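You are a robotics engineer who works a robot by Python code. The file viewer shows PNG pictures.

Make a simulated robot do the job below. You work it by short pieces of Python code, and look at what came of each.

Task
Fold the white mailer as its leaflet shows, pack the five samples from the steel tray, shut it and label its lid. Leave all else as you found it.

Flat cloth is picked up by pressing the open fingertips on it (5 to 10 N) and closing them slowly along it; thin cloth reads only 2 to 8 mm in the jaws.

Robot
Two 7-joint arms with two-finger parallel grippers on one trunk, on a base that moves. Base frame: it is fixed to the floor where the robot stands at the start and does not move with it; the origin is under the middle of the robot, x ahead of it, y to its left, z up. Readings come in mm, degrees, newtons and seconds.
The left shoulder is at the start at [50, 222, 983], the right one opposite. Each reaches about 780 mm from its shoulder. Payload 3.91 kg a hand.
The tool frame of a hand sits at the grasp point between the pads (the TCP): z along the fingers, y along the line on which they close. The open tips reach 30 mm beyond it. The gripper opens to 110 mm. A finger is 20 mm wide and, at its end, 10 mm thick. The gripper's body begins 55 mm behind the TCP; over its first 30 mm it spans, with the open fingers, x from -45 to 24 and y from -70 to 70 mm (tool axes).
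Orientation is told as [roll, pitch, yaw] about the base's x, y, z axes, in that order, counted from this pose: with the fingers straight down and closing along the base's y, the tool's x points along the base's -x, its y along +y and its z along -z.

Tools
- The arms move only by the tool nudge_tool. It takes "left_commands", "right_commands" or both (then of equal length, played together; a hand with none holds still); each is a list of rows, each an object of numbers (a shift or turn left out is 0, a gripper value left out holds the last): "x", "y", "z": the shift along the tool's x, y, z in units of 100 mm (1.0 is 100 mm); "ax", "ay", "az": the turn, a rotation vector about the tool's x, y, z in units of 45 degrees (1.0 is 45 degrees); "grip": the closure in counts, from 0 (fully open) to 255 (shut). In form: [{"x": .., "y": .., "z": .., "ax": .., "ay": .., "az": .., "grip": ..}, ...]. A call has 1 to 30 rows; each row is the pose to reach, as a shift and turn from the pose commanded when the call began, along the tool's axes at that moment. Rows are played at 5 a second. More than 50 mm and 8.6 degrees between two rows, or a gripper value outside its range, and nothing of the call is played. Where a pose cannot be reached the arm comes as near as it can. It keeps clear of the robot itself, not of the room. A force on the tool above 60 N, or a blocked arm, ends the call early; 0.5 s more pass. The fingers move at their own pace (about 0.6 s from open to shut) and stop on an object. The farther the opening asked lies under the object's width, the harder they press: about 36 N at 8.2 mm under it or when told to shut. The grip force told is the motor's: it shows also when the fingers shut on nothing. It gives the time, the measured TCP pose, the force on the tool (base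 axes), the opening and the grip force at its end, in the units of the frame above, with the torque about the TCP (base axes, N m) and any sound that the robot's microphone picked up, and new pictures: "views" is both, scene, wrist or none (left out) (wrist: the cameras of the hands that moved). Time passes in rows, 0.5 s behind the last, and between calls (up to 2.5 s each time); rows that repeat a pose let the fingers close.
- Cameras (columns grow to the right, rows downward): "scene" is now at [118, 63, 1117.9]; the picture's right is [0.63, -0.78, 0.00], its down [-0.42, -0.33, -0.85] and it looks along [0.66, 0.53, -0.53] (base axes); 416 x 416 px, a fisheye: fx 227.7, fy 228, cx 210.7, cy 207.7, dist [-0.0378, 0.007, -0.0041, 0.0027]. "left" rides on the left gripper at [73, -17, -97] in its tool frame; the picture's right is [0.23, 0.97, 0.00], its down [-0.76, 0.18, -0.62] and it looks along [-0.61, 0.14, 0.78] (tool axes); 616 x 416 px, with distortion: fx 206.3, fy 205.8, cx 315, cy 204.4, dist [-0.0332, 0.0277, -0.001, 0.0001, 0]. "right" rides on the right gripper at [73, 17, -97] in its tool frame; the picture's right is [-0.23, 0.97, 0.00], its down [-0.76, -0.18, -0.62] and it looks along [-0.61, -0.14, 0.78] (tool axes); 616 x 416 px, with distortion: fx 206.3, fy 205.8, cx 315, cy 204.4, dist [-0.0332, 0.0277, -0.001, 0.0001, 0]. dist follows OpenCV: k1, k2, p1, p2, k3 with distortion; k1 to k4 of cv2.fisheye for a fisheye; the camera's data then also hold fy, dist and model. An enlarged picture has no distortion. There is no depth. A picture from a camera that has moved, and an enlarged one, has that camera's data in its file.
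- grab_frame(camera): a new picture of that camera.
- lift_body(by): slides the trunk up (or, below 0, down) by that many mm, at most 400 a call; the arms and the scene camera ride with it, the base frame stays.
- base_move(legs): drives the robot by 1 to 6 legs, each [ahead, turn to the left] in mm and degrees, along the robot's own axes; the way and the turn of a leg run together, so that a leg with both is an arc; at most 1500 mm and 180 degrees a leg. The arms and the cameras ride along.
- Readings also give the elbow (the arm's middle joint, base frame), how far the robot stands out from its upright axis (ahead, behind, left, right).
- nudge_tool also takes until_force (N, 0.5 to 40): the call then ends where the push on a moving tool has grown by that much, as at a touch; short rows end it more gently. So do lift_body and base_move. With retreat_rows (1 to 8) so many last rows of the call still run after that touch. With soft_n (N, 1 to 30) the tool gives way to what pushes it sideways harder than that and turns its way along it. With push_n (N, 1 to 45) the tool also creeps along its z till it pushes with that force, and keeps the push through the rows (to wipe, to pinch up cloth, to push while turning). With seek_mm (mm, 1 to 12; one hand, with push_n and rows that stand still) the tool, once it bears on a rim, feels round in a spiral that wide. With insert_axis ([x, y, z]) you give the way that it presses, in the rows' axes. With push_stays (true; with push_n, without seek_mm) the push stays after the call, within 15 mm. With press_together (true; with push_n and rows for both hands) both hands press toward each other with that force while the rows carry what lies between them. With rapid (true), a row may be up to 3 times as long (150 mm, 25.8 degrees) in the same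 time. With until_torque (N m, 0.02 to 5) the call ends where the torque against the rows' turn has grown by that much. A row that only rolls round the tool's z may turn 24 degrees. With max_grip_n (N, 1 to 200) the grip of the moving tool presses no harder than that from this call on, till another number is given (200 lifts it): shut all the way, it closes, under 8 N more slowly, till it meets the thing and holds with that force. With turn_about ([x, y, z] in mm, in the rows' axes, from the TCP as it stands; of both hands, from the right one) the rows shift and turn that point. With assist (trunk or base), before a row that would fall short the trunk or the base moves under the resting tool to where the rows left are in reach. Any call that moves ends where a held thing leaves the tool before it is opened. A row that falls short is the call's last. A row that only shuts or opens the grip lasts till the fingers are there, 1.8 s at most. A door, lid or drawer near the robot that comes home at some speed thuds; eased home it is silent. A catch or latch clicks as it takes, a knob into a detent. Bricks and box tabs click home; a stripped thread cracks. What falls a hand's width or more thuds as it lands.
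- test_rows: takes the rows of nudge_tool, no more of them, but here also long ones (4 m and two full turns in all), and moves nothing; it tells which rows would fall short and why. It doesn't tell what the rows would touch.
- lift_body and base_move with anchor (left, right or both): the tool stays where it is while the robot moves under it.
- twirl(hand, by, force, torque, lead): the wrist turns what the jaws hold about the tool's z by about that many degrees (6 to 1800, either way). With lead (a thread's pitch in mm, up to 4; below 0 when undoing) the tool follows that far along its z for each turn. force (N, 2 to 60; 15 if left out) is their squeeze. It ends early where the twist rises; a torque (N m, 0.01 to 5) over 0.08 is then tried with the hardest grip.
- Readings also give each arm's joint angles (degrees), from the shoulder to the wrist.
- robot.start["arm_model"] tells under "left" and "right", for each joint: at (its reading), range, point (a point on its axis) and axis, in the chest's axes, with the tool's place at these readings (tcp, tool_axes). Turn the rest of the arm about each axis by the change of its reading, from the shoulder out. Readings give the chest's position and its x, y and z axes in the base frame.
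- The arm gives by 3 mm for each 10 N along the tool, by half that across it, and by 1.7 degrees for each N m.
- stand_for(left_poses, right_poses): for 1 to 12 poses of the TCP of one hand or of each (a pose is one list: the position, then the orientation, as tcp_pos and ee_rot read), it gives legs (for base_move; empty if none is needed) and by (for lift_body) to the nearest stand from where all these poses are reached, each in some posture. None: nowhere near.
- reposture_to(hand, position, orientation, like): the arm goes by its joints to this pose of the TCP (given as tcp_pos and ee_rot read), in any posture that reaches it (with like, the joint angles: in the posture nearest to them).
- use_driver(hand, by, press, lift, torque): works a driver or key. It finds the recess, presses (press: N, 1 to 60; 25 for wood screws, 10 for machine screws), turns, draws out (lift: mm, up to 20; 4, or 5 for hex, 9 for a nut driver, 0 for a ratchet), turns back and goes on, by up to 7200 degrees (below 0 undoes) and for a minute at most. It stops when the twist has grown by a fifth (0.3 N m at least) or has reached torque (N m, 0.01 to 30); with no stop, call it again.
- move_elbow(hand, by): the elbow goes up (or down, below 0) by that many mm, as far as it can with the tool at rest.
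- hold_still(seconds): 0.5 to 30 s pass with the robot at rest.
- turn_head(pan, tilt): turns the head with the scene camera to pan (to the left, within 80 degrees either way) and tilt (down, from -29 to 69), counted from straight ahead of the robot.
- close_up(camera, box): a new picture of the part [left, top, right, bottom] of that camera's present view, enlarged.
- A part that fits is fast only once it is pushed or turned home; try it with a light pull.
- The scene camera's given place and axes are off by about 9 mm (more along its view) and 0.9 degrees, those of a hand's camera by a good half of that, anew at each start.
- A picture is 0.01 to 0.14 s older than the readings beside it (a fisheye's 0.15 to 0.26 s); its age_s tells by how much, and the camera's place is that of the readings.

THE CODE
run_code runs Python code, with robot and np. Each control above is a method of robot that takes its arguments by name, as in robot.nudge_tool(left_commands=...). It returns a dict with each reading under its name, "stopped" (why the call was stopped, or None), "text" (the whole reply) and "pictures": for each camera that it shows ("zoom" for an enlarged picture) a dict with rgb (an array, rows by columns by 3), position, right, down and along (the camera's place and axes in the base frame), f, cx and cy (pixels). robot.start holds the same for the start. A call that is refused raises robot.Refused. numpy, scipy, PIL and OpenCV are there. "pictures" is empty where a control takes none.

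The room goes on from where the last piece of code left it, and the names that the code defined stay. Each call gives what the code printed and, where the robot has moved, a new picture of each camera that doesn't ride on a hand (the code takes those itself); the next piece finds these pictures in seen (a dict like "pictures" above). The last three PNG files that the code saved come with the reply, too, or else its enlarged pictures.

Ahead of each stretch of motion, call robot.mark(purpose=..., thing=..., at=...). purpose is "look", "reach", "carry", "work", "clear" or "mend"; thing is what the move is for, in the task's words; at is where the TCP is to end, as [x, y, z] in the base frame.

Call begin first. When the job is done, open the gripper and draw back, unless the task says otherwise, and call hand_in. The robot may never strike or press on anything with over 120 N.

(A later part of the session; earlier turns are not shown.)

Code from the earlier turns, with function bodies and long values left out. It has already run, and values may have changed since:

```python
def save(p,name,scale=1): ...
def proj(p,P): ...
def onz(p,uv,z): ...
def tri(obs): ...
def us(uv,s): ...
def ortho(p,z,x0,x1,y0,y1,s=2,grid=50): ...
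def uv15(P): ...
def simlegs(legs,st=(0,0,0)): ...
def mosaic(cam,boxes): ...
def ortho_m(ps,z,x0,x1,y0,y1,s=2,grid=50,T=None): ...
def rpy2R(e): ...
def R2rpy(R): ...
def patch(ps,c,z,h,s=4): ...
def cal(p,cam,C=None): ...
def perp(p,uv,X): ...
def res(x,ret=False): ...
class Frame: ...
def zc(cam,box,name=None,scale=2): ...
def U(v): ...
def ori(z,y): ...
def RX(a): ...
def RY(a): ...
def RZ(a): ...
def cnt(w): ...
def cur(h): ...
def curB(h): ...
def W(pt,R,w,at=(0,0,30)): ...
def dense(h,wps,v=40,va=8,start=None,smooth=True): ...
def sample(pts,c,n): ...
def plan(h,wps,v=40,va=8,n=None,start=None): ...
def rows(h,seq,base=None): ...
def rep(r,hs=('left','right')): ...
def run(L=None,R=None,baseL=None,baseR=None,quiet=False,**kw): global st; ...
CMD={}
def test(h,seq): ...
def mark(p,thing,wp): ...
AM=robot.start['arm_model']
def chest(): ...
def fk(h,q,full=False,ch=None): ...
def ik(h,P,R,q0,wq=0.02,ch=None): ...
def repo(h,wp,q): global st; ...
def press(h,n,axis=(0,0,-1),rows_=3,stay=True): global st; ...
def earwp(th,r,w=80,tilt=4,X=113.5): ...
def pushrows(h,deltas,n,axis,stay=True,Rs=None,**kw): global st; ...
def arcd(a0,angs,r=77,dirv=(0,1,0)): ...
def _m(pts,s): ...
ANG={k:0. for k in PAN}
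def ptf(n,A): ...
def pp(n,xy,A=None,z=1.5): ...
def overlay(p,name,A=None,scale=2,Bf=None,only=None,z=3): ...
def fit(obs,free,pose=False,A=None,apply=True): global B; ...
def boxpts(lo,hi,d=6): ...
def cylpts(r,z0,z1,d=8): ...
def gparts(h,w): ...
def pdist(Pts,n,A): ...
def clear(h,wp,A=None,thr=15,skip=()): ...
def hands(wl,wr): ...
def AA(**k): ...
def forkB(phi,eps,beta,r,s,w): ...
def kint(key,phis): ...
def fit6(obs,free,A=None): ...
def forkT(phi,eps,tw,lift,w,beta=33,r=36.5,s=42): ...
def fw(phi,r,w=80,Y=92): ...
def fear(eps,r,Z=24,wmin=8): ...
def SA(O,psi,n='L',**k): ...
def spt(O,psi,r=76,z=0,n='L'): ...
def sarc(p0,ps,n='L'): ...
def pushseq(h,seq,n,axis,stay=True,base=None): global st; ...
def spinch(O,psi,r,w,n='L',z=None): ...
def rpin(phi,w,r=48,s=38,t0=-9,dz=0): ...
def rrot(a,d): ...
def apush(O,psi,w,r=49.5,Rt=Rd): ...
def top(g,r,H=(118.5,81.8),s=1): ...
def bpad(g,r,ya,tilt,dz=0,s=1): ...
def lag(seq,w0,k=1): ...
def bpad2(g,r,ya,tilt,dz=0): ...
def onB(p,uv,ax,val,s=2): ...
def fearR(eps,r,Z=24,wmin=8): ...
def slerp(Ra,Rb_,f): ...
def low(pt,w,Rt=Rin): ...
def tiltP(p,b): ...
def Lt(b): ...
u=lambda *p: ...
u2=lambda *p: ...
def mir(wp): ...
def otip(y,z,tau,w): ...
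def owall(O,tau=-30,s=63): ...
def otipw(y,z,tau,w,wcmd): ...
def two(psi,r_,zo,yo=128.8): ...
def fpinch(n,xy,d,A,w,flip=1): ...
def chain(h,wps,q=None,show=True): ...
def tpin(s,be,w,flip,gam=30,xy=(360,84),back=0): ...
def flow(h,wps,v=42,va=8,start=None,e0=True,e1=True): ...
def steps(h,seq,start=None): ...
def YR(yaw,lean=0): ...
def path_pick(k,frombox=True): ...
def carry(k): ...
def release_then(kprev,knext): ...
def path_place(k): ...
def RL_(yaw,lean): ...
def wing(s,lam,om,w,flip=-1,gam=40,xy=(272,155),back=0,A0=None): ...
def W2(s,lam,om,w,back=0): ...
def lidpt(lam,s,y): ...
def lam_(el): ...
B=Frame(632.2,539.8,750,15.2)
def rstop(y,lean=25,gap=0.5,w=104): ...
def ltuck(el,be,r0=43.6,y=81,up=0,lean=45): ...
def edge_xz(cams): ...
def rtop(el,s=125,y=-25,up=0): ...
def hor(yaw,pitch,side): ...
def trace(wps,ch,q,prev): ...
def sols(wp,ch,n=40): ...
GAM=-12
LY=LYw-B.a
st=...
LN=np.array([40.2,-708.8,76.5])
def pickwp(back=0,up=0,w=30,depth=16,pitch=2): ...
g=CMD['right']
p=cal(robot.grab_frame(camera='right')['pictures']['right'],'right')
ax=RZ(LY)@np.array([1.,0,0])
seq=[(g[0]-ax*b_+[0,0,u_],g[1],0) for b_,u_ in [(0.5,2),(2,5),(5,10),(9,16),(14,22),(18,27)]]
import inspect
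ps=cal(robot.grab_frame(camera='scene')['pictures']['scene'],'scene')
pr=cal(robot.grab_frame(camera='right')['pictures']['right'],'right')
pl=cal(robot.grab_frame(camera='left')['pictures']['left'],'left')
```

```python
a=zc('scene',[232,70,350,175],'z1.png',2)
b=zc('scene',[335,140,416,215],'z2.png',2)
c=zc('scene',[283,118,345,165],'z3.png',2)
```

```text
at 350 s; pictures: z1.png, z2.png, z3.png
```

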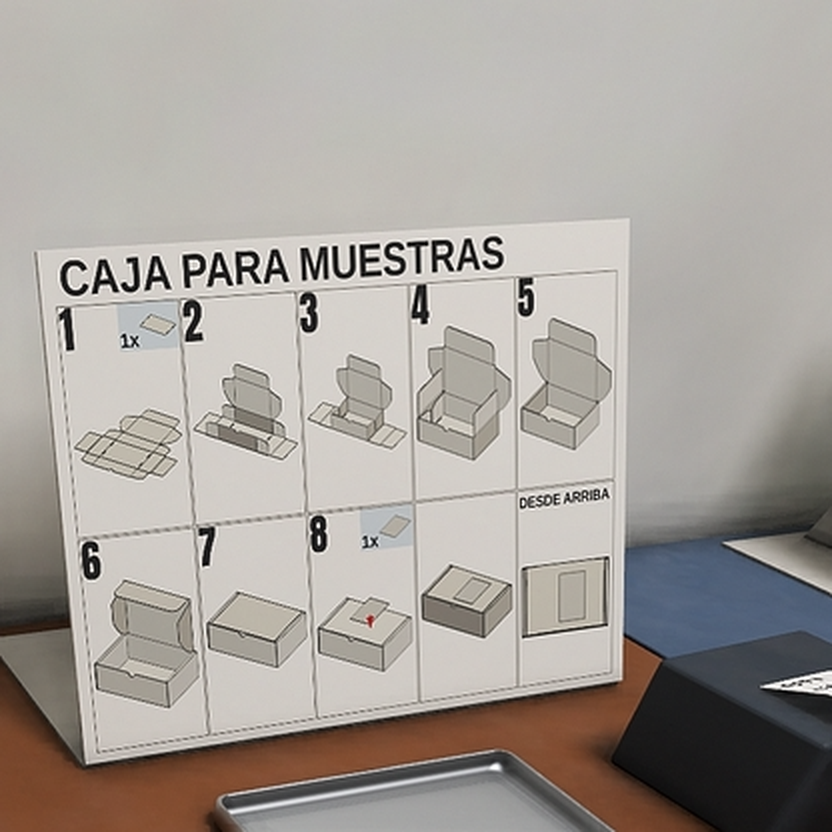

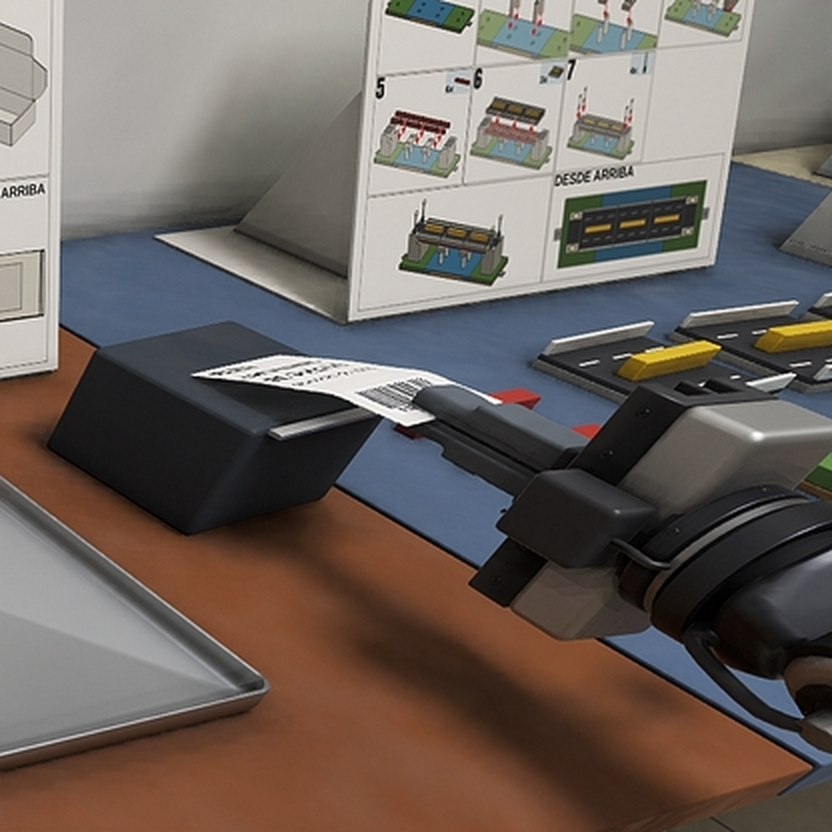

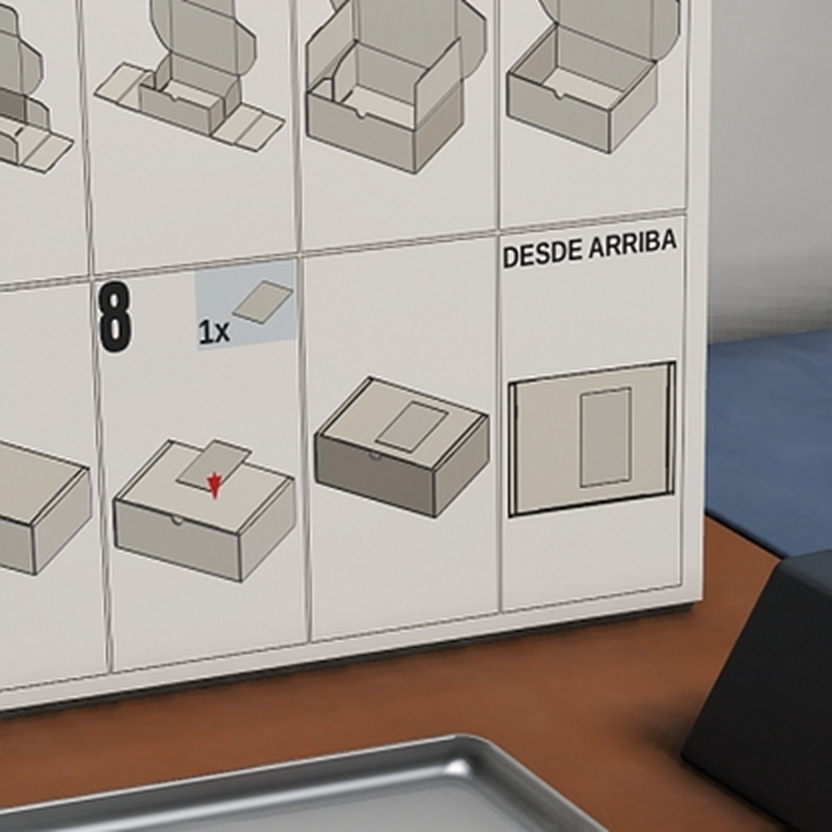

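```python
c0,A0=chest(); chH=(c0+[0,0,160],A0)
qn=np.array(st['right_joint angles'],float)
for pitch in (2,7,12):
  for z in (120,):
    wp=W([-50,-19.3,z],hor(GAM,pitch,-1),0)
    for q0 in ([15,-2,-69,80,-70,-84,2],[30,30,-80,90,-70,-80,30],qn):
        q,e=ik('right',wp[0],wp[1],np.array(q0,float),ch=chH)
        print(pitch,z,np.round(q).astype(int),round(e,2), np.round(fk('right',q,True,chH)[2][3]))
wp=W([-50,-19.3,130],hor(GAM,5,-1),0)
qg,e=ik('right',wp[0],wp[1],np.array([15,-2,-69,80,-70,-84,2.]),ch=chH)
for t in np.linspace(0,1,11):
    q=qn+(qg-qn)*t; P,R,pts=fk('right',q,True,chH)
    print(round(t,1),np.round(P+30*R[:,2]),np.round(R[:,2],2),np.round(R[:,1],2),'elb',np.round(pts[3]),'wr',np.round(pts[5]))
```

```text
2 120 [ 15   0 -71  85 -74 -85   0] 0.0 [-352. -248.  149.]
2 120 [ 24   2 -82  85 -64 -94   4] 0.01 [-311. -256.  163.]
2 120 [ 21   1 -78  85 -67 -91   2] 0.03 [-326. -254.  157.]
7 120 [ 14   0 -69  88 -69 -85  -4] 0.0 [-354. -248.  148.]
7 120 [ 24   2 -81  88 -59 -95   0] 0.01 [-308. -259.  164.]
7 120 [ 25   2 -81  88 -58 -95   1] 0.03 [-307. -259.  165.]
12 120 [ 14  -1 -68  92 -64 -85  -9] 0.0 [-356. -246.  148.]
12 120 [ 25   3 -80  92 -53 -96  -2] 0.01 [-304. -260.  166.]
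12 120 [ 29   3 -84  92 -49 -99   0] 0.03 [-288. -262.  175.]
0.0 [  38. -706.  263.] [ 1.   -0.02 -0.03] [-0.03  0.   -1.  ] elb [-392. -567.  414.] wr [-182. -702.  270.]
0.1 [  77. -610.  223.] [0.99 0.13 0.03] [ 0.04 -0.03 -1.  ] elb [-361. -556.  383.] wr [-141. -639.  216.]
0.2 [  98. -515.  190.] [0.97 0.23 0.11] [ 0.13 -0.03 -0.99] elb [-335. -540.  349.] wr [-114. -566.  165.]
0.3 [ 104. -426.  165.] [0.94 0.28 0.2 ] [ 0.21 -0.01 -0.98] elb [-316. -517.  313.] wr [-103. -487.  121.]
0.4 [  97. -344.  148.] [0.92 0.27 0.28] [ 0.29  0.02 -0.96] elb [-303. -489.  278.] wr [-105. -403.   86.]
0.5 [  83. -272.  136.] [0.92 0.22 0.33] [ 0.33  0.04 -0.94] elb [-297. -457.  245.] wr [-119. -319.   63.]
0.6 [  62. -208.  130.] [0.93 0.13 0.35] [ 0.34  0.05 -0.94] elb [-298. -420.  214.] wr [-142. -237.   54.]
0.7 [  38. -153.  126.] [0.95 0.03 0.31] [ 0.31  0.04 -0.95] elb [-304. -379.  188.] wr [-171. -159.   58.]
0.8 [  11. -104.  125.] [ 0.97 -0.07  0.22] [ 0.22  0.03 -0.97] elb [-317. -337.  168.] wr [-203.  -88.   76.]
0.9 [-19. -60. 126.] [ 0.98 -0.16  0.09] [ 0.09  0.03 -1.  ] elb [-333. -293.  155.] wr [-235.  -25.  107.]
1.0 [-50. -19. 130.] [ 0.97 -0.21 -0.09] [-0.09  0.02 -1.  ] elb [-352. -249.  148.] wr [-264.   26.  149.]
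at 350 s; pictures: none, as the robot has not moved
```

```python
P,R=curB('right')
robot.mark(purpose='carry',thing='label',at=[float(v) for v in B(P+[0,0,160])])
st=robot.lift_body(by=160); rep(st)
b=zc('scene',[320,140,416,236],'z2.png',2)
pr=cal(robot.grab_frame(camera='right')['pictures']['right'],'right'); save(pr,'r.png',2)
wps=[W([-10,-350,215],hor(-6,3,-1),0),W([-45,-60,150],hor(GAM,5,-1),0),W([-45,-19.3,130],hor(GAM,5,-1),0)]
seq=flow('right',wps); print(len(seq),steps('right',seq)); test('right',seq)
```

```text
left tip [ -4.  166.5 223. ] z [ 0.13  0.01 -0.99] y [-0.03  1.    0.  ] F [-0.9  0.1  0.1] M [-0.   -0.02 -0.01] w 0.0 gf 27.9 q [103, 42, -106, 96, 92, -77, 51]
right tip [  37.8 -707.9  261.7] z [ 1.   -0.02 -0.03] y [-0.03 -0.   -1.  ] F [ 0.4 -0.9  0.5] M [ 0.02 -0.01 -0.01] w 0.0 gf 36.5 q [64, 88, -100, 61, -119, -40, 128]
stopped: None ['clock: 352.4', 'stops so far: 1, the hardest at 63 N']
21 (np.float64(37.1), np.float64(0.8))
right every row is in reach
at 352 s; pictures: scene, z2.png, r.png
```

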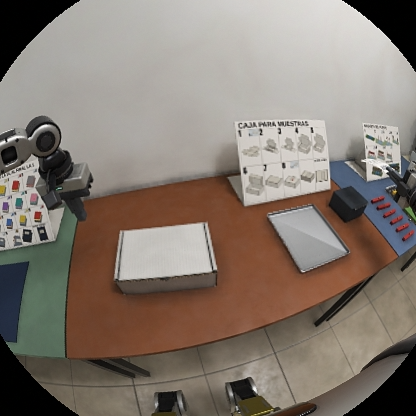

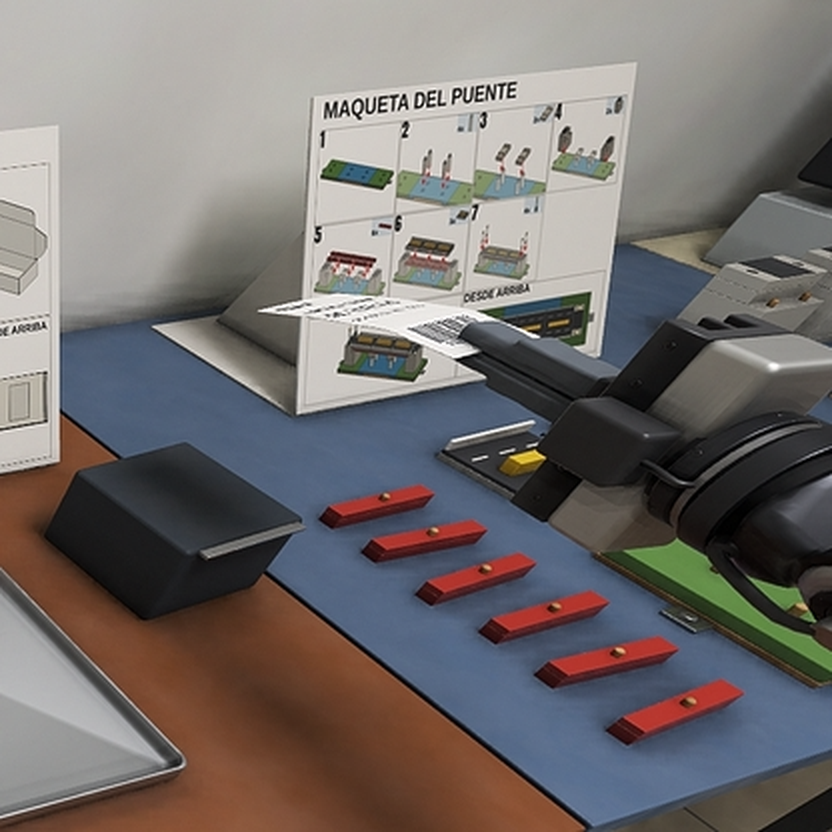

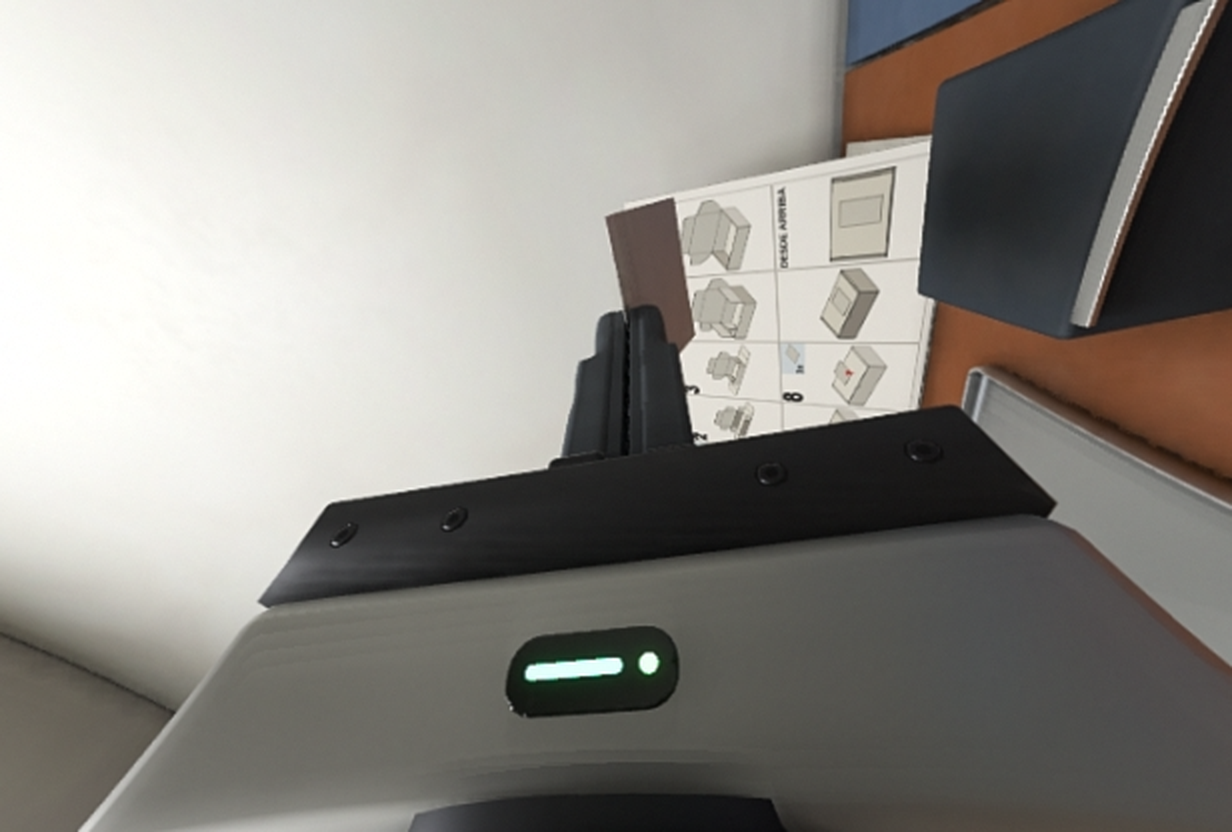

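```python
wr=[W([-10,-350,215],hor(-6,3,-1),0),W([-40,-75,150],hor(GAM,5,-1),0),W([-42,-19.3,128],hor(GAM,5,-1),0)]
sR=flow('right',wr,v=44)
wl=[W([25,55,150],YR(0,10),0)]
sL=plan('left',wl,n=len(sR))
# ease left
PL,RL=curB('left'); n=len(sR)
def ease(t): return 3*t*t-2*t**3
sL=[(PL+(wl[0][0]-PL)*ease(np.clip((i+1-6)/(n-6),0,1)),slerp(RL,wl[0][1],ease(np.clip((i+1-6)/(n-6),0,1))),0.) for i in range(n)]
print(n,steps('right',sR),steps('left',sL))
print(YR(0,10).round(2))
test('left',sL);test('right',sR)
print([round(hands(a,b)) for a,b in zip(sL,sR)][-6:])
print(clear('right',sR[-1]),clear('right',sR[-3]),clear('left',sL[-1]))
print(ANG)
# pin pose
pin=W([35,-19,80],YR(0,10),0); pl_=W([-41,-19.3,91],hor(GAM,7,-1),0)
print(hands(pin,pl_),clear('right',pl_,thr=20))
q,e=ik('left',pin[0],pin[1],np.array(st['left_joint angles'])); print(np.round(q),e)
```

```text
21 (np.float64(36.7), np.float64(0.8)) (np.float64(13.6), np.float64(0.3))
[[-0.98  0.    0.17]
 [ 0.    1.    0.  ]
 [-0.17  0.   -0.98]]
left every row is in reach
right every row is in reach
[144, 105, 74, 62, 57, 58]
[] [] []
{'floor': 0.0, 'front': np.float64(86.97938303237841), 'back': np.float64(90.41627005723537), 'lid': np.float64(91.93835802138324), 'tuck': 88, 'eFL': 90, 'eBL': 90, 'outL': 90, 'brL': 90, 'inL': 90, 'wL': 90, 'eFR': 90, 'eBR': 90, 'outR': 90, 'brR': 90, 'inR': 90, 'wR': 90}
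36.78079737875147 ['f+/front 2', 'f+/lid 5', 'f+/tuck 7', 'f-/front 17', 'f-/lid 15']
[  84.    6. -109.   67.   83.  -65.   62.] 0.008314498751852731
at 352 s; pictures: scene
```

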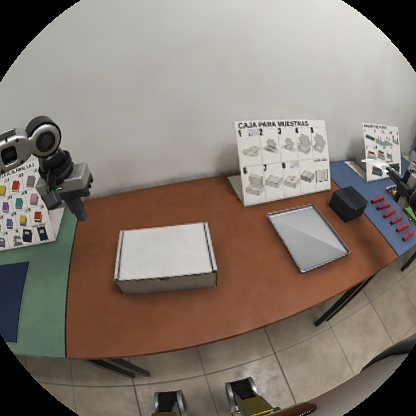

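```python
mark('carry','label',sR[-1])
r=run(L=sL,R=sR)
ps=zc('scene',[100,190,240,330],'z1.png',2)
pr=cal(robot.grab_frame(camera='right')['pictures']['right'],'right'); save(pr,'r.png',2)
pl=cal(robot.grab_frame(camera='left')['pictures']['left'],'left'); save(pl,'l.png',2)
```

```text
left tip [ 24.7  55.2 151.6] z [ 0.17 -0.   -0.99] y [-0.  1. -0.] F [-0.2  0.3 -0.3] M [0.02 0.01 0.02] w 0.0 gf 27.9 q [93, 22, -106, 84, 86, -70, 61]
right tip [-43.8 -18.7 128.6] z [ 0.98 -0.2  -0.09] y [-0.09  0.01 -1.  ] F [ 0.6 -0.1  0.4] M [-0.01  0.04  0.01] w 0.0 gf 35.9 q [32, 3, -88, 88, -52, -100, 4]
stopped: None ['clock: 357.1', "left joints allow a turn about the tool's z of: [230.0, -110.0]", "right joints allow a turn about the tool's z of: [150.0, -190.0]", 'stops so far: 1, the hardest at 63 N']
at 357 s; pictures: scene, z1.png, r.png, l.png
```

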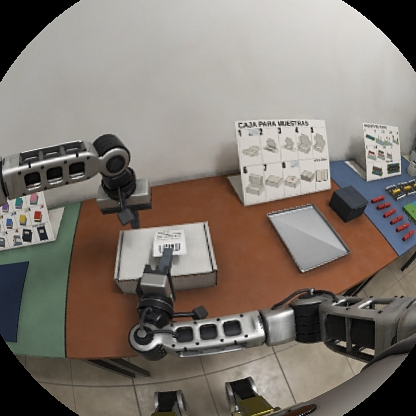

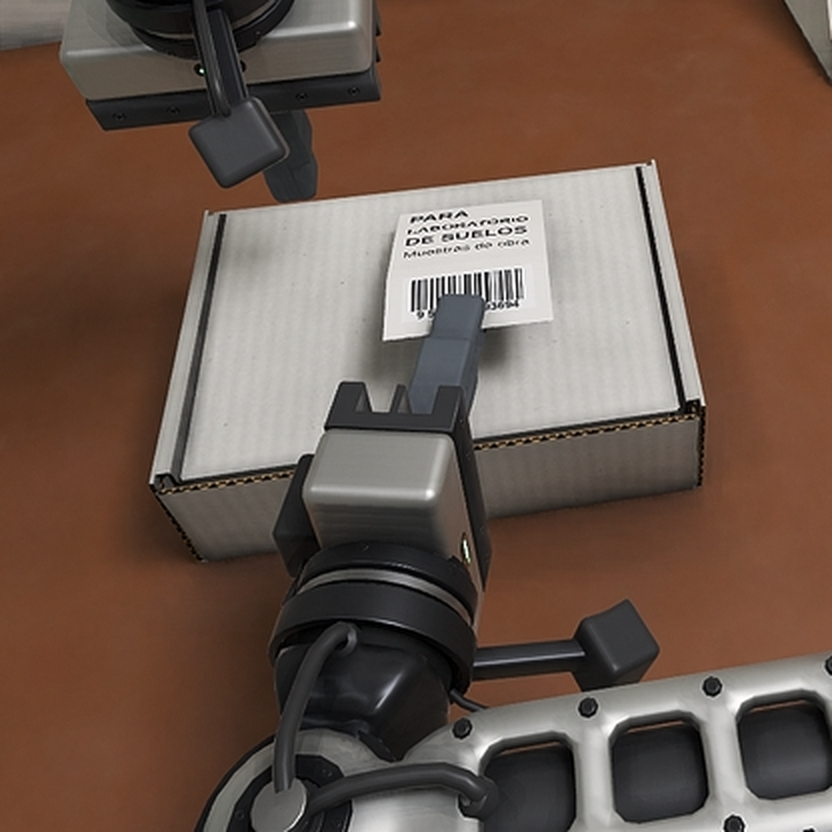

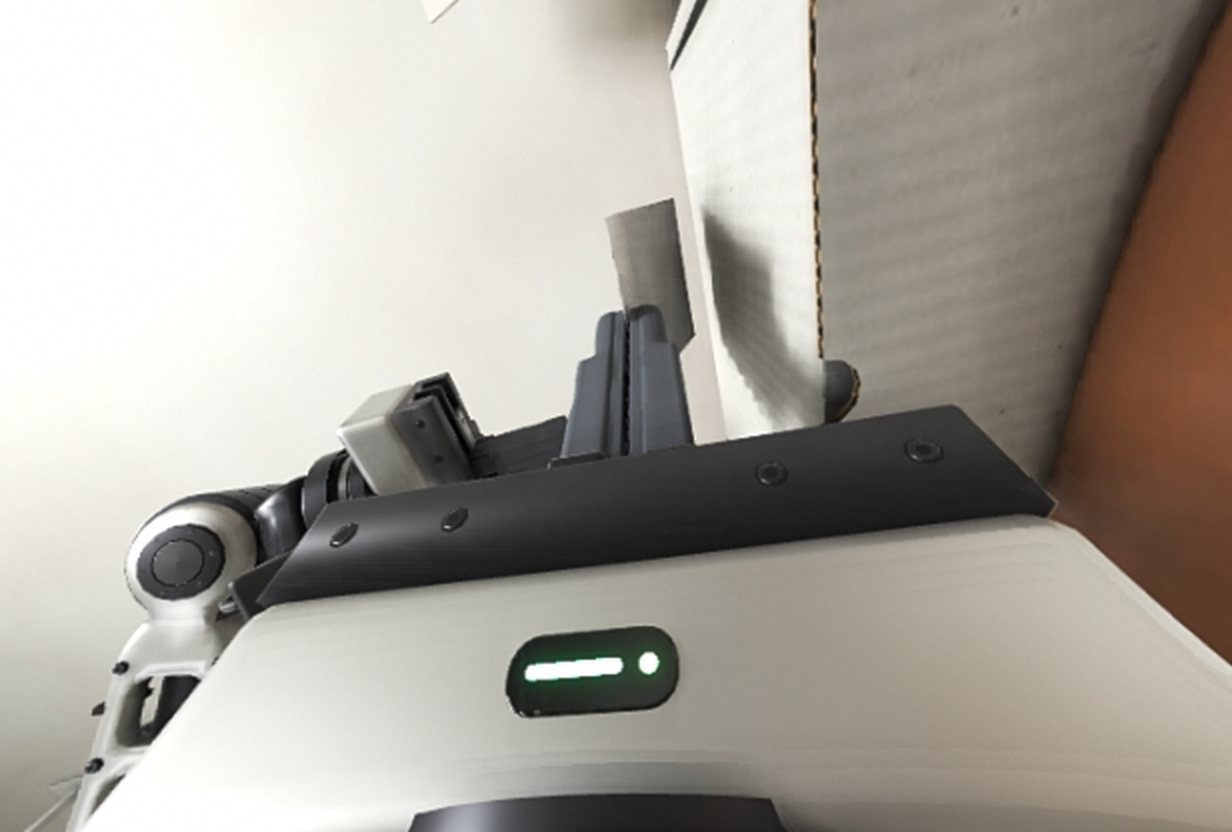

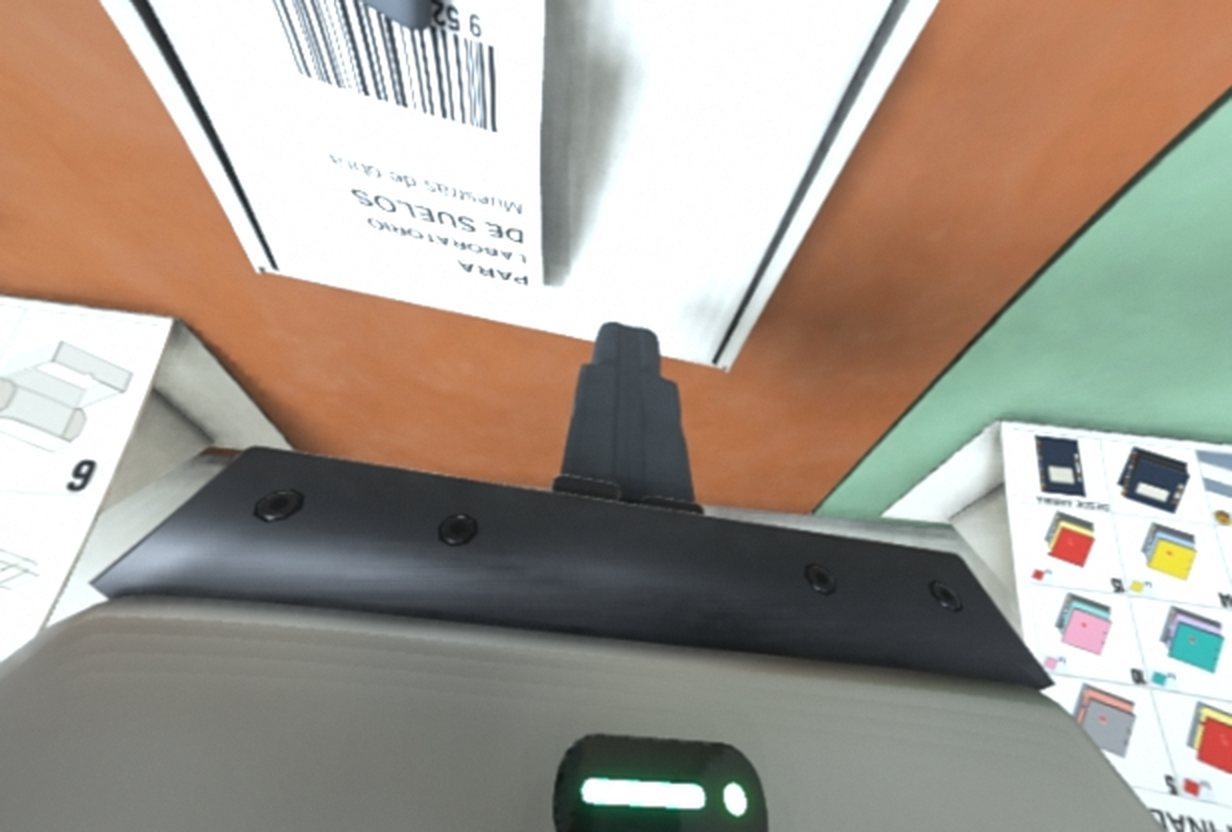

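```python
z2=zc('scene',[140,215,200,275],'z2.png',2)
z3=zc('left',[100,0,400,200],'z3.png',2)
z4=zc('right',[280,80,400,200],'z4.png',2)
```

```text
at 357 s; pictures: z2.png, z3.png, z4.png
```

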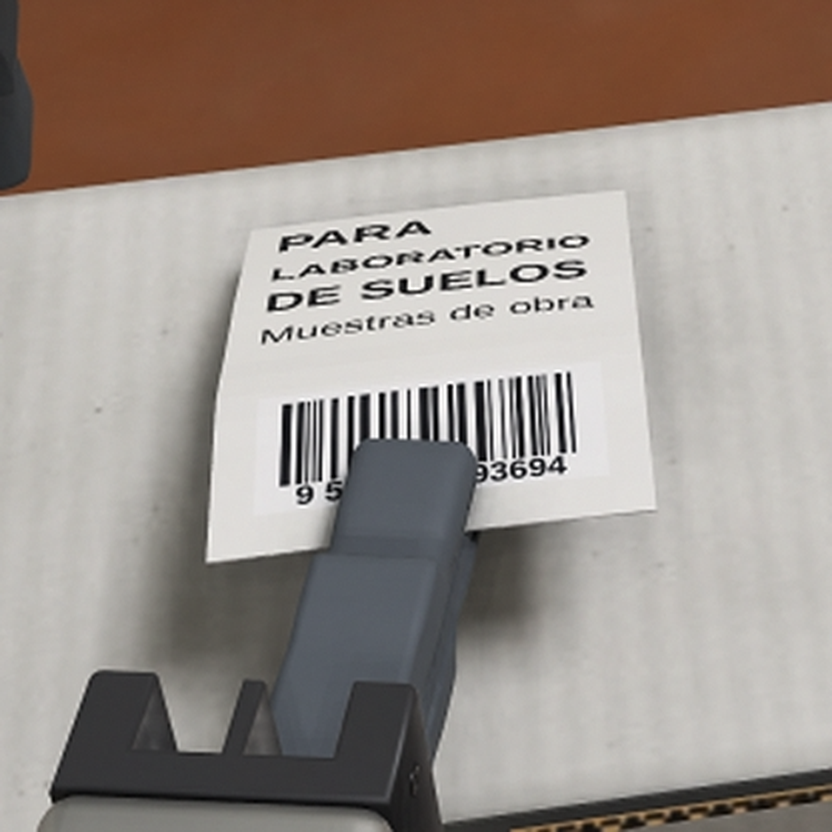

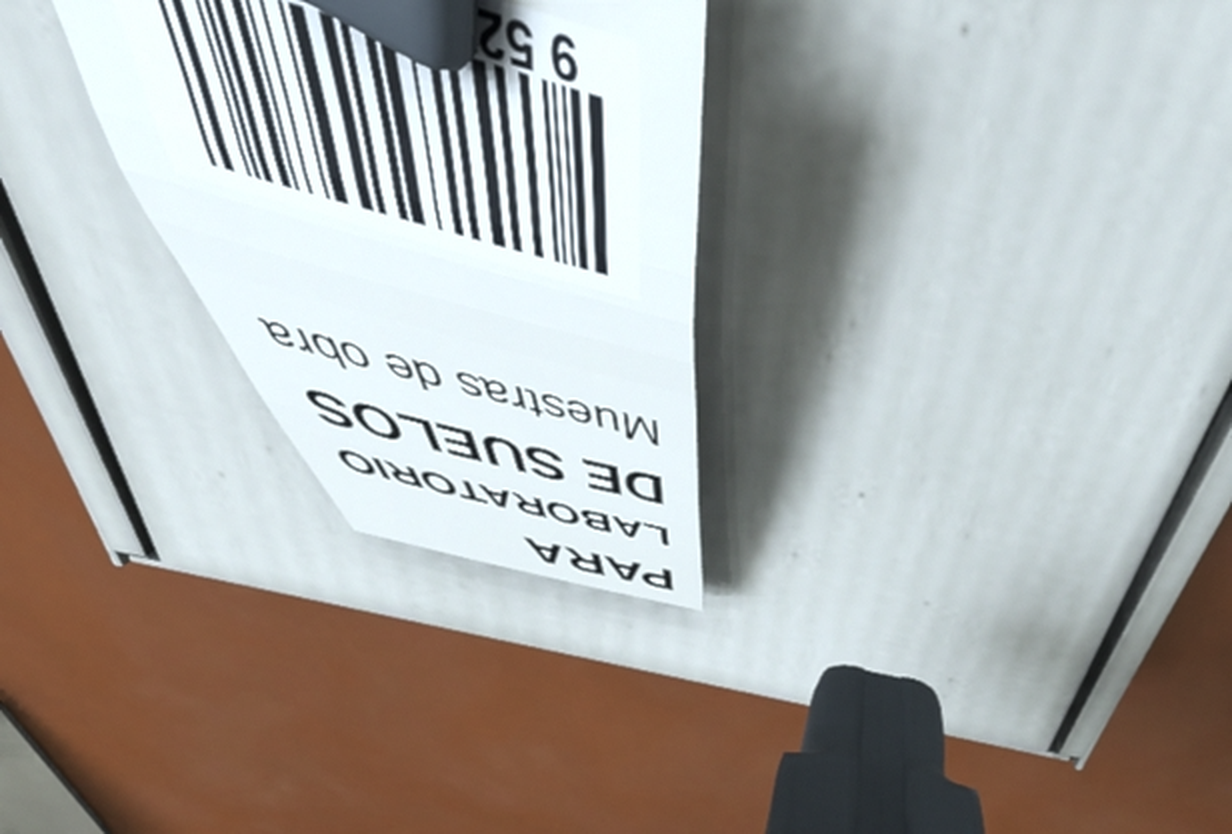

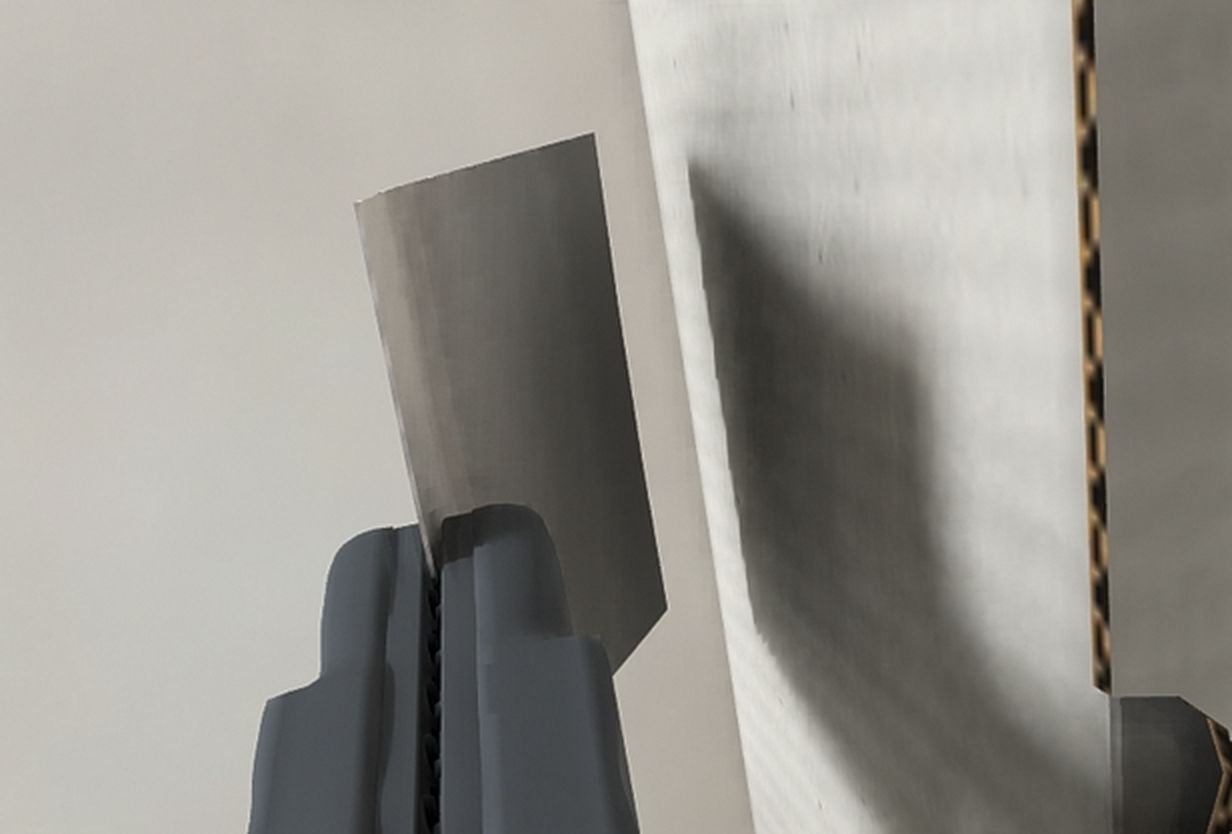

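```python
def T(*obs):
    X,e=tri([(p,us(uv,2)) for p,uv in obs]); return np.round(B.inv(X),1),e
print('FL',T((z2,(250,229)),(z3,(702,609)),(z4,(667,609))))
print('FR',T((z2,(625,191)),(z3,(352,528)),(z4,(595,133))))
print('NR',T((z2,(657,509)),(z4,(355,203))))
print('NL on z',onB(z2,(206,563),2,130.0),'NR on z',onB(z2,(657,509),2,130.0))
print('boxBL',T((ps,(207,211)),(z3,(1081,769))),'boxBR',T((ps,(654,160)),(z3,(116,565))))
for uv in [(207,211),(654,160),(150,483),(703,401),(184,479),(682,413),(227,212),(637,166)]:
    print(uv,np.round(onB(ps,uv,2,80.5),1))
for uv in [(1081,769),(116,565),(1050,752),(158,558)]:
    print(uv,np.round(onB(z3,uv,2,80.5),1))
print(curB('right'))
```

```text
FL (array([47.3, 17.4, 96.9]), [1.2, 0.9, 0.4])
FR (array([ 47.9, -58.5,  95.2]), [1.4, 0.7, 0.9])
NR (array([-59.2, -59.5, 130.6]), [1.3, 1.3])
NL on z [-58.13  15.48 130.  ] NR on z [-58.73 -60.76 130.  ]
boxBL (array([ 86.1, 128.4,  76.1]), [0.8, 0.8]) boxBR (array([  83.9, -127.5,   79.7]), [0.5, 0.5])
(207, 211) [ 81.2 125.8  80.5]
(654, 160) [  82.4 -127.3   80.5]
(150, 483) [-83.4 126.1  80.5]
(703, 401) [ -80.3 -127.4   80.5]
(184, 479) [-83.7 111.3  80.5]
(682, 413) [ -85.1 -116.4   80.5]
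(227, 212) [ 78.7 114.6  80.5]
(637, 166) [  79.1 -116.8   80.5]
(1081, 769) [ 83.1 127.2  80.5]
(116, 565) [  83.9 -127.2   80.5]
(1050, 752) [ 79.4 116.2  80.5]
(158, 558) [  79.  -115.8   80.5]
(array([-73.01, -12.63, 131.2 ]), array([[-0.2 , -0.09,  0.98],
       [-0.98,  0.01, -0.2 ],
       [ 0.  , -1.  , -0.09]]))
at 357 s; pictures: none, as the robot has not moved
```

```python
Pc,Rc=CMD['right']; tipc=Pc+30*Rc[:,2]; print(tipc)
def RR(dp,roll=-1,yaw=-0.3): return RZ(yaw)@RX(roll)@RY(dp)@Rc
wr=[W(tipc+[10.4,1.5,-11],RR(0),0),W(tipc+[10.0,1.5,-16],RR(0),0),W(tipc+[6.3,1.5,-25],RR(2.5),0),W(tipc+[3.1,1.5,-35.6],RR(5),0)]
st0=(Pc,Rc,0.)
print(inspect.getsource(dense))
sR=flow('right',wr,v=6,start=(Pc,Rc)); n=len(sR); print(n,steps('right',sR))
PL,RL=CMD['left']; wl=W([36,-19.3,104],YR(0,3),0)
sL=[(PL+(wl[0]-PL)*ease((i+1)/n),slerp(RL,wl[1],ease((i+1)/n)),0.) for i in range(n)]
print([round(hands(a,b)) for a,b in zip(sL,sR)])
print([np.round(s[0]+30*s[1][:,2],1).tolist() for s in sR])
print(clear('right',sR[-1],thr=12))
test('left',sL);test('right',sR)
```

```text
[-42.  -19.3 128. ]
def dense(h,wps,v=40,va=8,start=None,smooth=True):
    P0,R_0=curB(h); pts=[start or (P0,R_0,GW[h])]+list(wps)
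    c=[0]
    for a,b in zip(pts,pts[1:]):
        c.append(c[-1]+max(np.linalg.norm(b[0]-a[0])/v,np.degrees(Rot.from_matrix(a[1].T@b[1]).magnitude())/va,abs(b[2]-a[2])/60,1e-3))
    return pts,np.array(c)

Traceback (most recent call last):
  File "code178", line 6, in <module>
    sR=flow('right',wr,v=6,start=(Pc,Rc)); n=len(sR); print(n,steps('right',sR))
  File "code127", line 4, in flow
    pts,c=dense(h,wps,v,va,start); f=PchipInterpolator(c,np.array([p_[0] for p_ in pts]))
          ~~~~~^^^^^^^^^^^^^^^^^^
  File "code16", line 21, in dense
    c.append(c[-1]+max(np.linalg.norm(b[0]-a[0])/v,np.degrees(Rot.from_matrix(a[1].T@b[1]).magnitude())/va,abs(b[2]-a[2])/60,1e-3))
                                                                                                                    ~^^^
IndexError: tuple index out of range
at 357 s; pictures: none, as the robot has not moved
```

```python
sR=flow('right',wr,v=6,start=(Pc,Rc,0.)); n=len(sR); print(n,steps('right',sR))
PL,RL=CMD['left']; wl=W([36,-19.3,104],YR(0,3),0)
sL=[(PL+(wl[0]-PL)*ease((i+1)/n),slerp(RL,wl[1],ease((i+1)/n)),0.) for i in range(n)]
print([round(hands(a,b)) for a,b in zip(sL,sR)])
print([np.round(s[0]+30*s[1][:,2],1).tolist() for s in sR])
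print([np.round(s[0]+30*s[1][:,2],1).tolist() for s in sL])
print(clear('right',sR[-1],thr=12))
test('left',sL);test('right',sR)
```

```text
10 (np.float64(5.2), np.float64(1.3))
[56, 54, 53, 52, 52, 53, 56, 59, 61, 61]
[[-39.2, -18.9, 126.7], [-35.0, -18.3, 123.7], [-32.3, -17.9, 120.2], [-31.6, -17.8, 116.4], [-32.0, -17.8, 111.8], [-33.8, -17.8, 107.0], [-36.0, -17.8, 102.2], [-37.5, -17.8, 97.4], [-38.6, -17.8, 93.8], [-38.9, -17.8, 92.4]]
[[25.3, 52.9, 148.7], [26.1, 47.3, 145.2], [27.4, 39.0, 140.0], [28.9, 28.8, 133.8], [30.5, 17.8, 126.9], [32.1, 6.9, 120.1], [33.6, -3.3, 113.9], [34.9, -11.6, 108.8], [35.7, -17.2, 105.3], [36.0, -19.3, 104.0]]
['f+/front 6', 'f+/lid 7', 'f+/tuck 11']
left every row is in reach
right every row is in reach
at 357 s; pictures: scene
```

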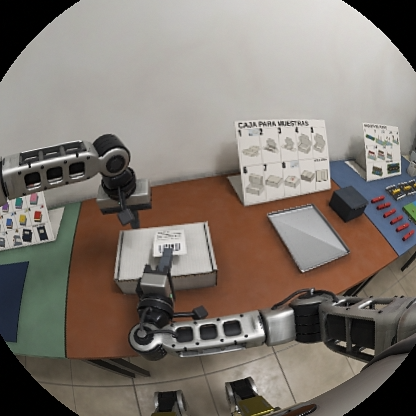

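```python
mark('carry','label',sR[-1])
r=run(L=sL,R=sR,baseL=CMD['left'],baseR=CMD['right'])
z2=zc('scene',[135,215,205,285],'z2.png',2)
z3=zc('left',[130,0,500,250],'z3.png',2)
z4=zc('right',[270,70,410,210],'z4.png',2)
```

```text
left tip [ 36.5 -20.1 105.1] z [ 0.06 -0.01 -1.  ] y [-0.    1.   -0.01] F [ 0.1  0.7 -0.6] M [-0.04  0.01  0.01] w 0.0 gf 28.0 q [85, 4, -105, 60, 91, -72, 54]
right tip [-38.7 -16.5  93.8] z [ 0.96 -0.21 -0.17] y [-0.17  0.   -0.99] F [-0.1 -0.4  0. ] M [-0.01 -0.01  0.02] w 0.0 gf 35.6 q [30, 2, -87, 83, -49, -97, 5]
stopped: None ['clock: 359.6', "left joints allow a turn about the tool's z of: [220.0, -120.0]", "right joints allow a turn about the tool's z of: [130.0, -230.0]", 'stops so far: 1, the hardest at 63 N']
at 360 s; pictures: scene, z2.png, z3.png, z4.png
```

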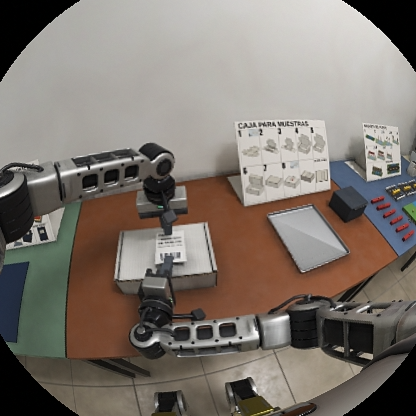

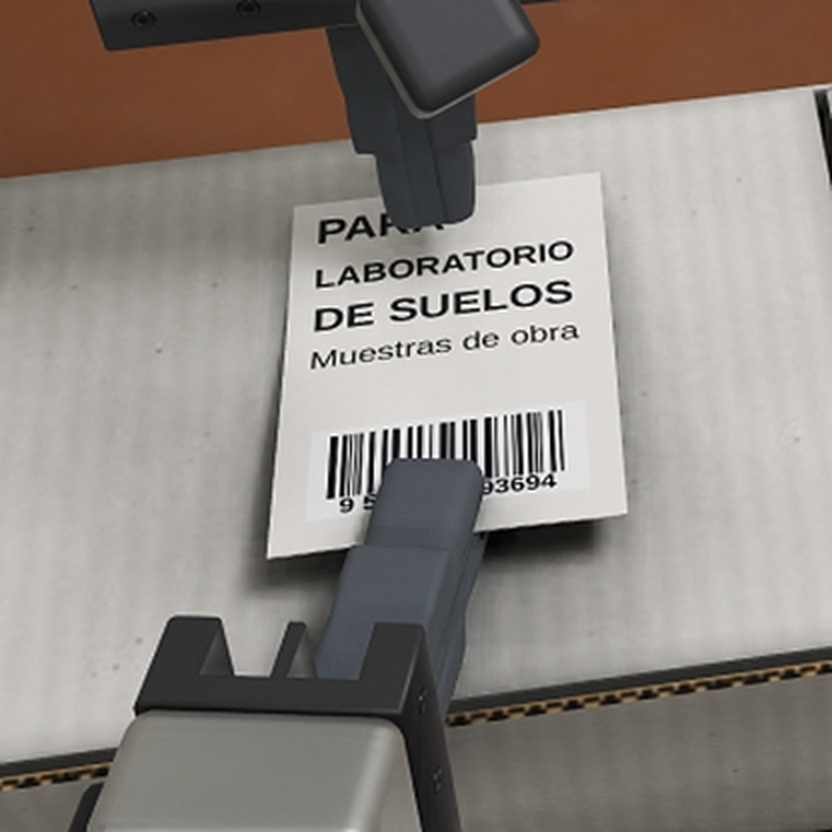

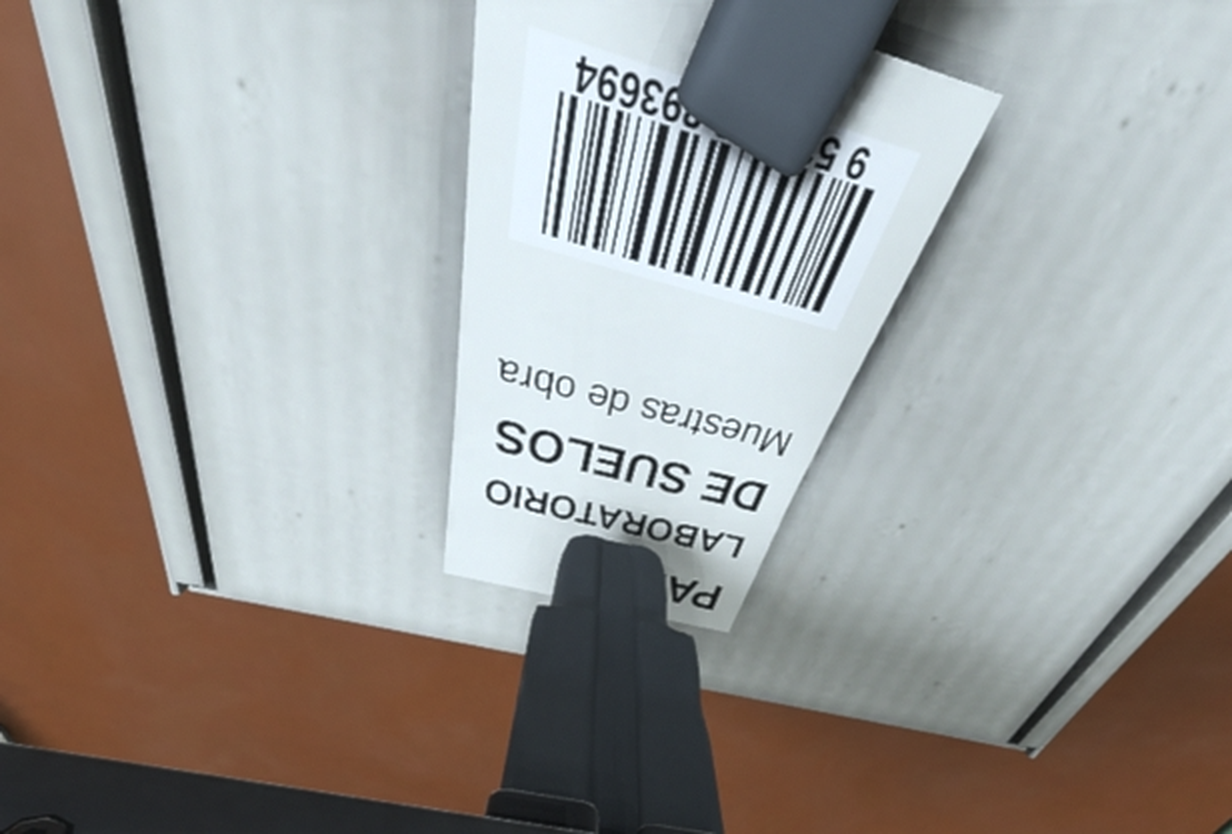

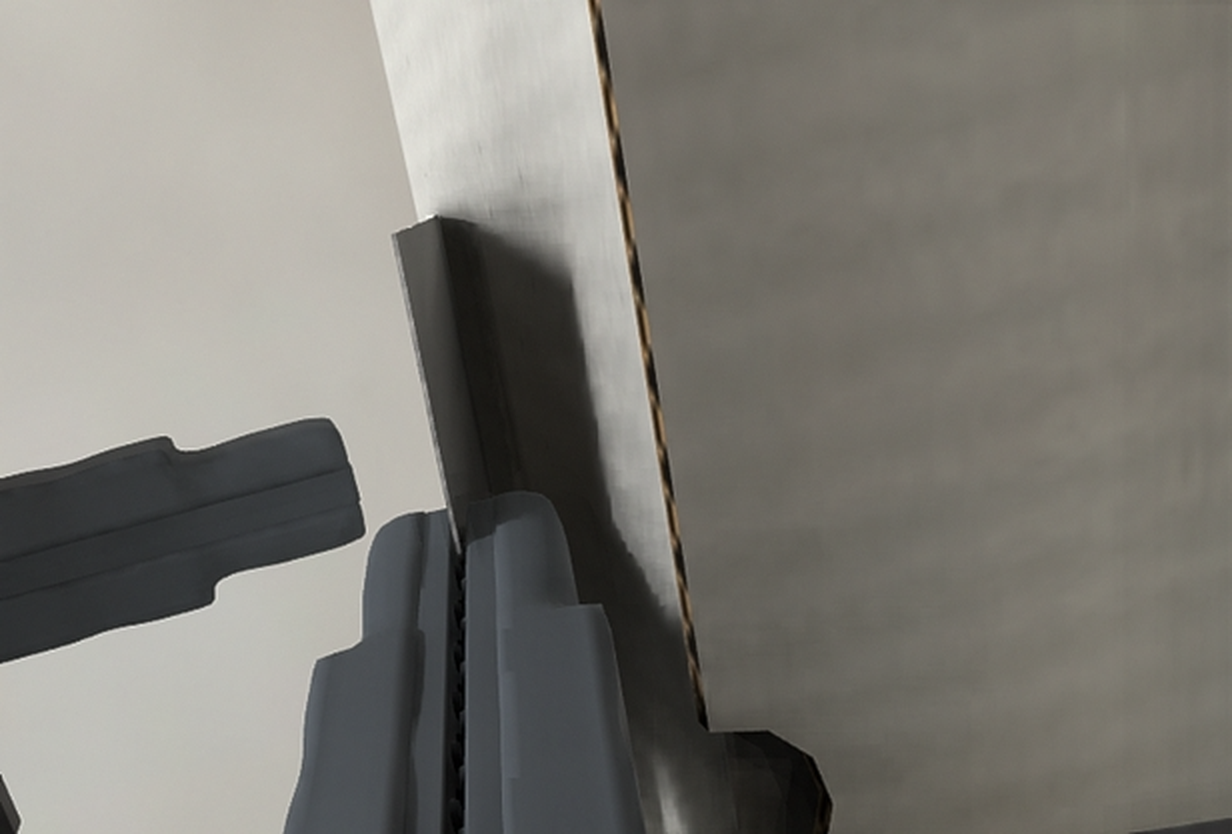

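```python
print('FL',T((z2,(294,206)),(z3,(730,632))),onB(z2,(294,206),2,80.3).round(1),onB(z3,(730,632),2,80.3).round(1))
print('FR',T((z2,(599,172)),(z3,(444,573))),onB(z2,(599,172),2,80.3).round(1),onB(z3,(444,573),2,80.3).round(1))
print('NL',T((z2,(267,558)),(z3,(1002,94))))
print('NR',T((z2,(627,513)),(z4,(393,235))))
for uv in [(1033,757),(174,596),(1012,741),(215,588)]: print(uv,np.round(onB(z3,uv,2,80.5),1))
for uv in [(0,178),(815,87)]: print(uv,np.round(onB(z2,uv,2,80.5),1))
```

```text
FL (array([56.5, 17.3, 83.6]), [0.3, 0.3]) [59.2 17.7 80.3] [59.1 18.7 80.3]
FR (array([ 59.9, -58.2,  79.3]), [0.0, 0.0]) [ 59.  -58.2  80.3] [ 59.2 -58.   80.3]
NL (array([-54.2,  18.1,  96.8]), [0.1, 0.1])
NR (array([-54.3, -56.5,  96.4]), [1.4, 1.4])
(1033, 757) [ 82.  126.4  80.5]
(174, 596) [  84.  -127.5   80.5]
(1012, 741) [ 77.2 115.9  80.5]
(215, 588) [  78.6 -116.4   80.5]
(0, 178) [79.7 90.9 80.5]
(815, 87) [  79.9 -116.    80.5]
at 360 s; pictures: none, as the robot has not moved
```

```python
wl=[W([45,-19.3,92],YR(0,1),0),W([47,-19.3,81.5],YR(0,0),0)]
sL=flow('left',wl,v=9,start=(*CMD['left'],0.)); print(len(sL))
mark('work','label',sL[-1])
r=run(L=sL,baseL=CMD['left'])
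r=press('left',7,rows_=4,stay=True)
z2=zc('scene',[135,215,205,285],'z2.png',2)
z4=zc('right',[270,70,410,210],'z4.png',2)
```

```text
6
left tip [ 47.9 -20.5  83.2] z [ 0.  0. -1.] y [-0.  1.  0.] F [ 0.1 -0.2 -0.7] M [-0.03 -0.02  0.  ] w 0.0 gf 28.5 q [81, -1, -104, 46, 93, -74, 45]
stopped: None ['clock: 361.1', "left joints allow a turn about the tool's z of: [210.0, -130.0]", 'stops so far: 1, the hardest at 63 N']
left tip [ 48.7 -18.7  81.1] z [ 0.01  0.   -1.  ] y [-0.  1.  0.] F [-2.1  1.6  8.7] M [ 0.02 -0.    0.02] w 0.0 gf 27.6 q [81, -1, -104, 46, 92, -73, 45]
stopped: None ['clock: 362.1', "left joints allow a turn about the tool's z of: [210.0, -120.0]", 'stops so far: 1, the hardest at 63 N']
at 362 s; pictures: scene, z2.png, z4.png
```

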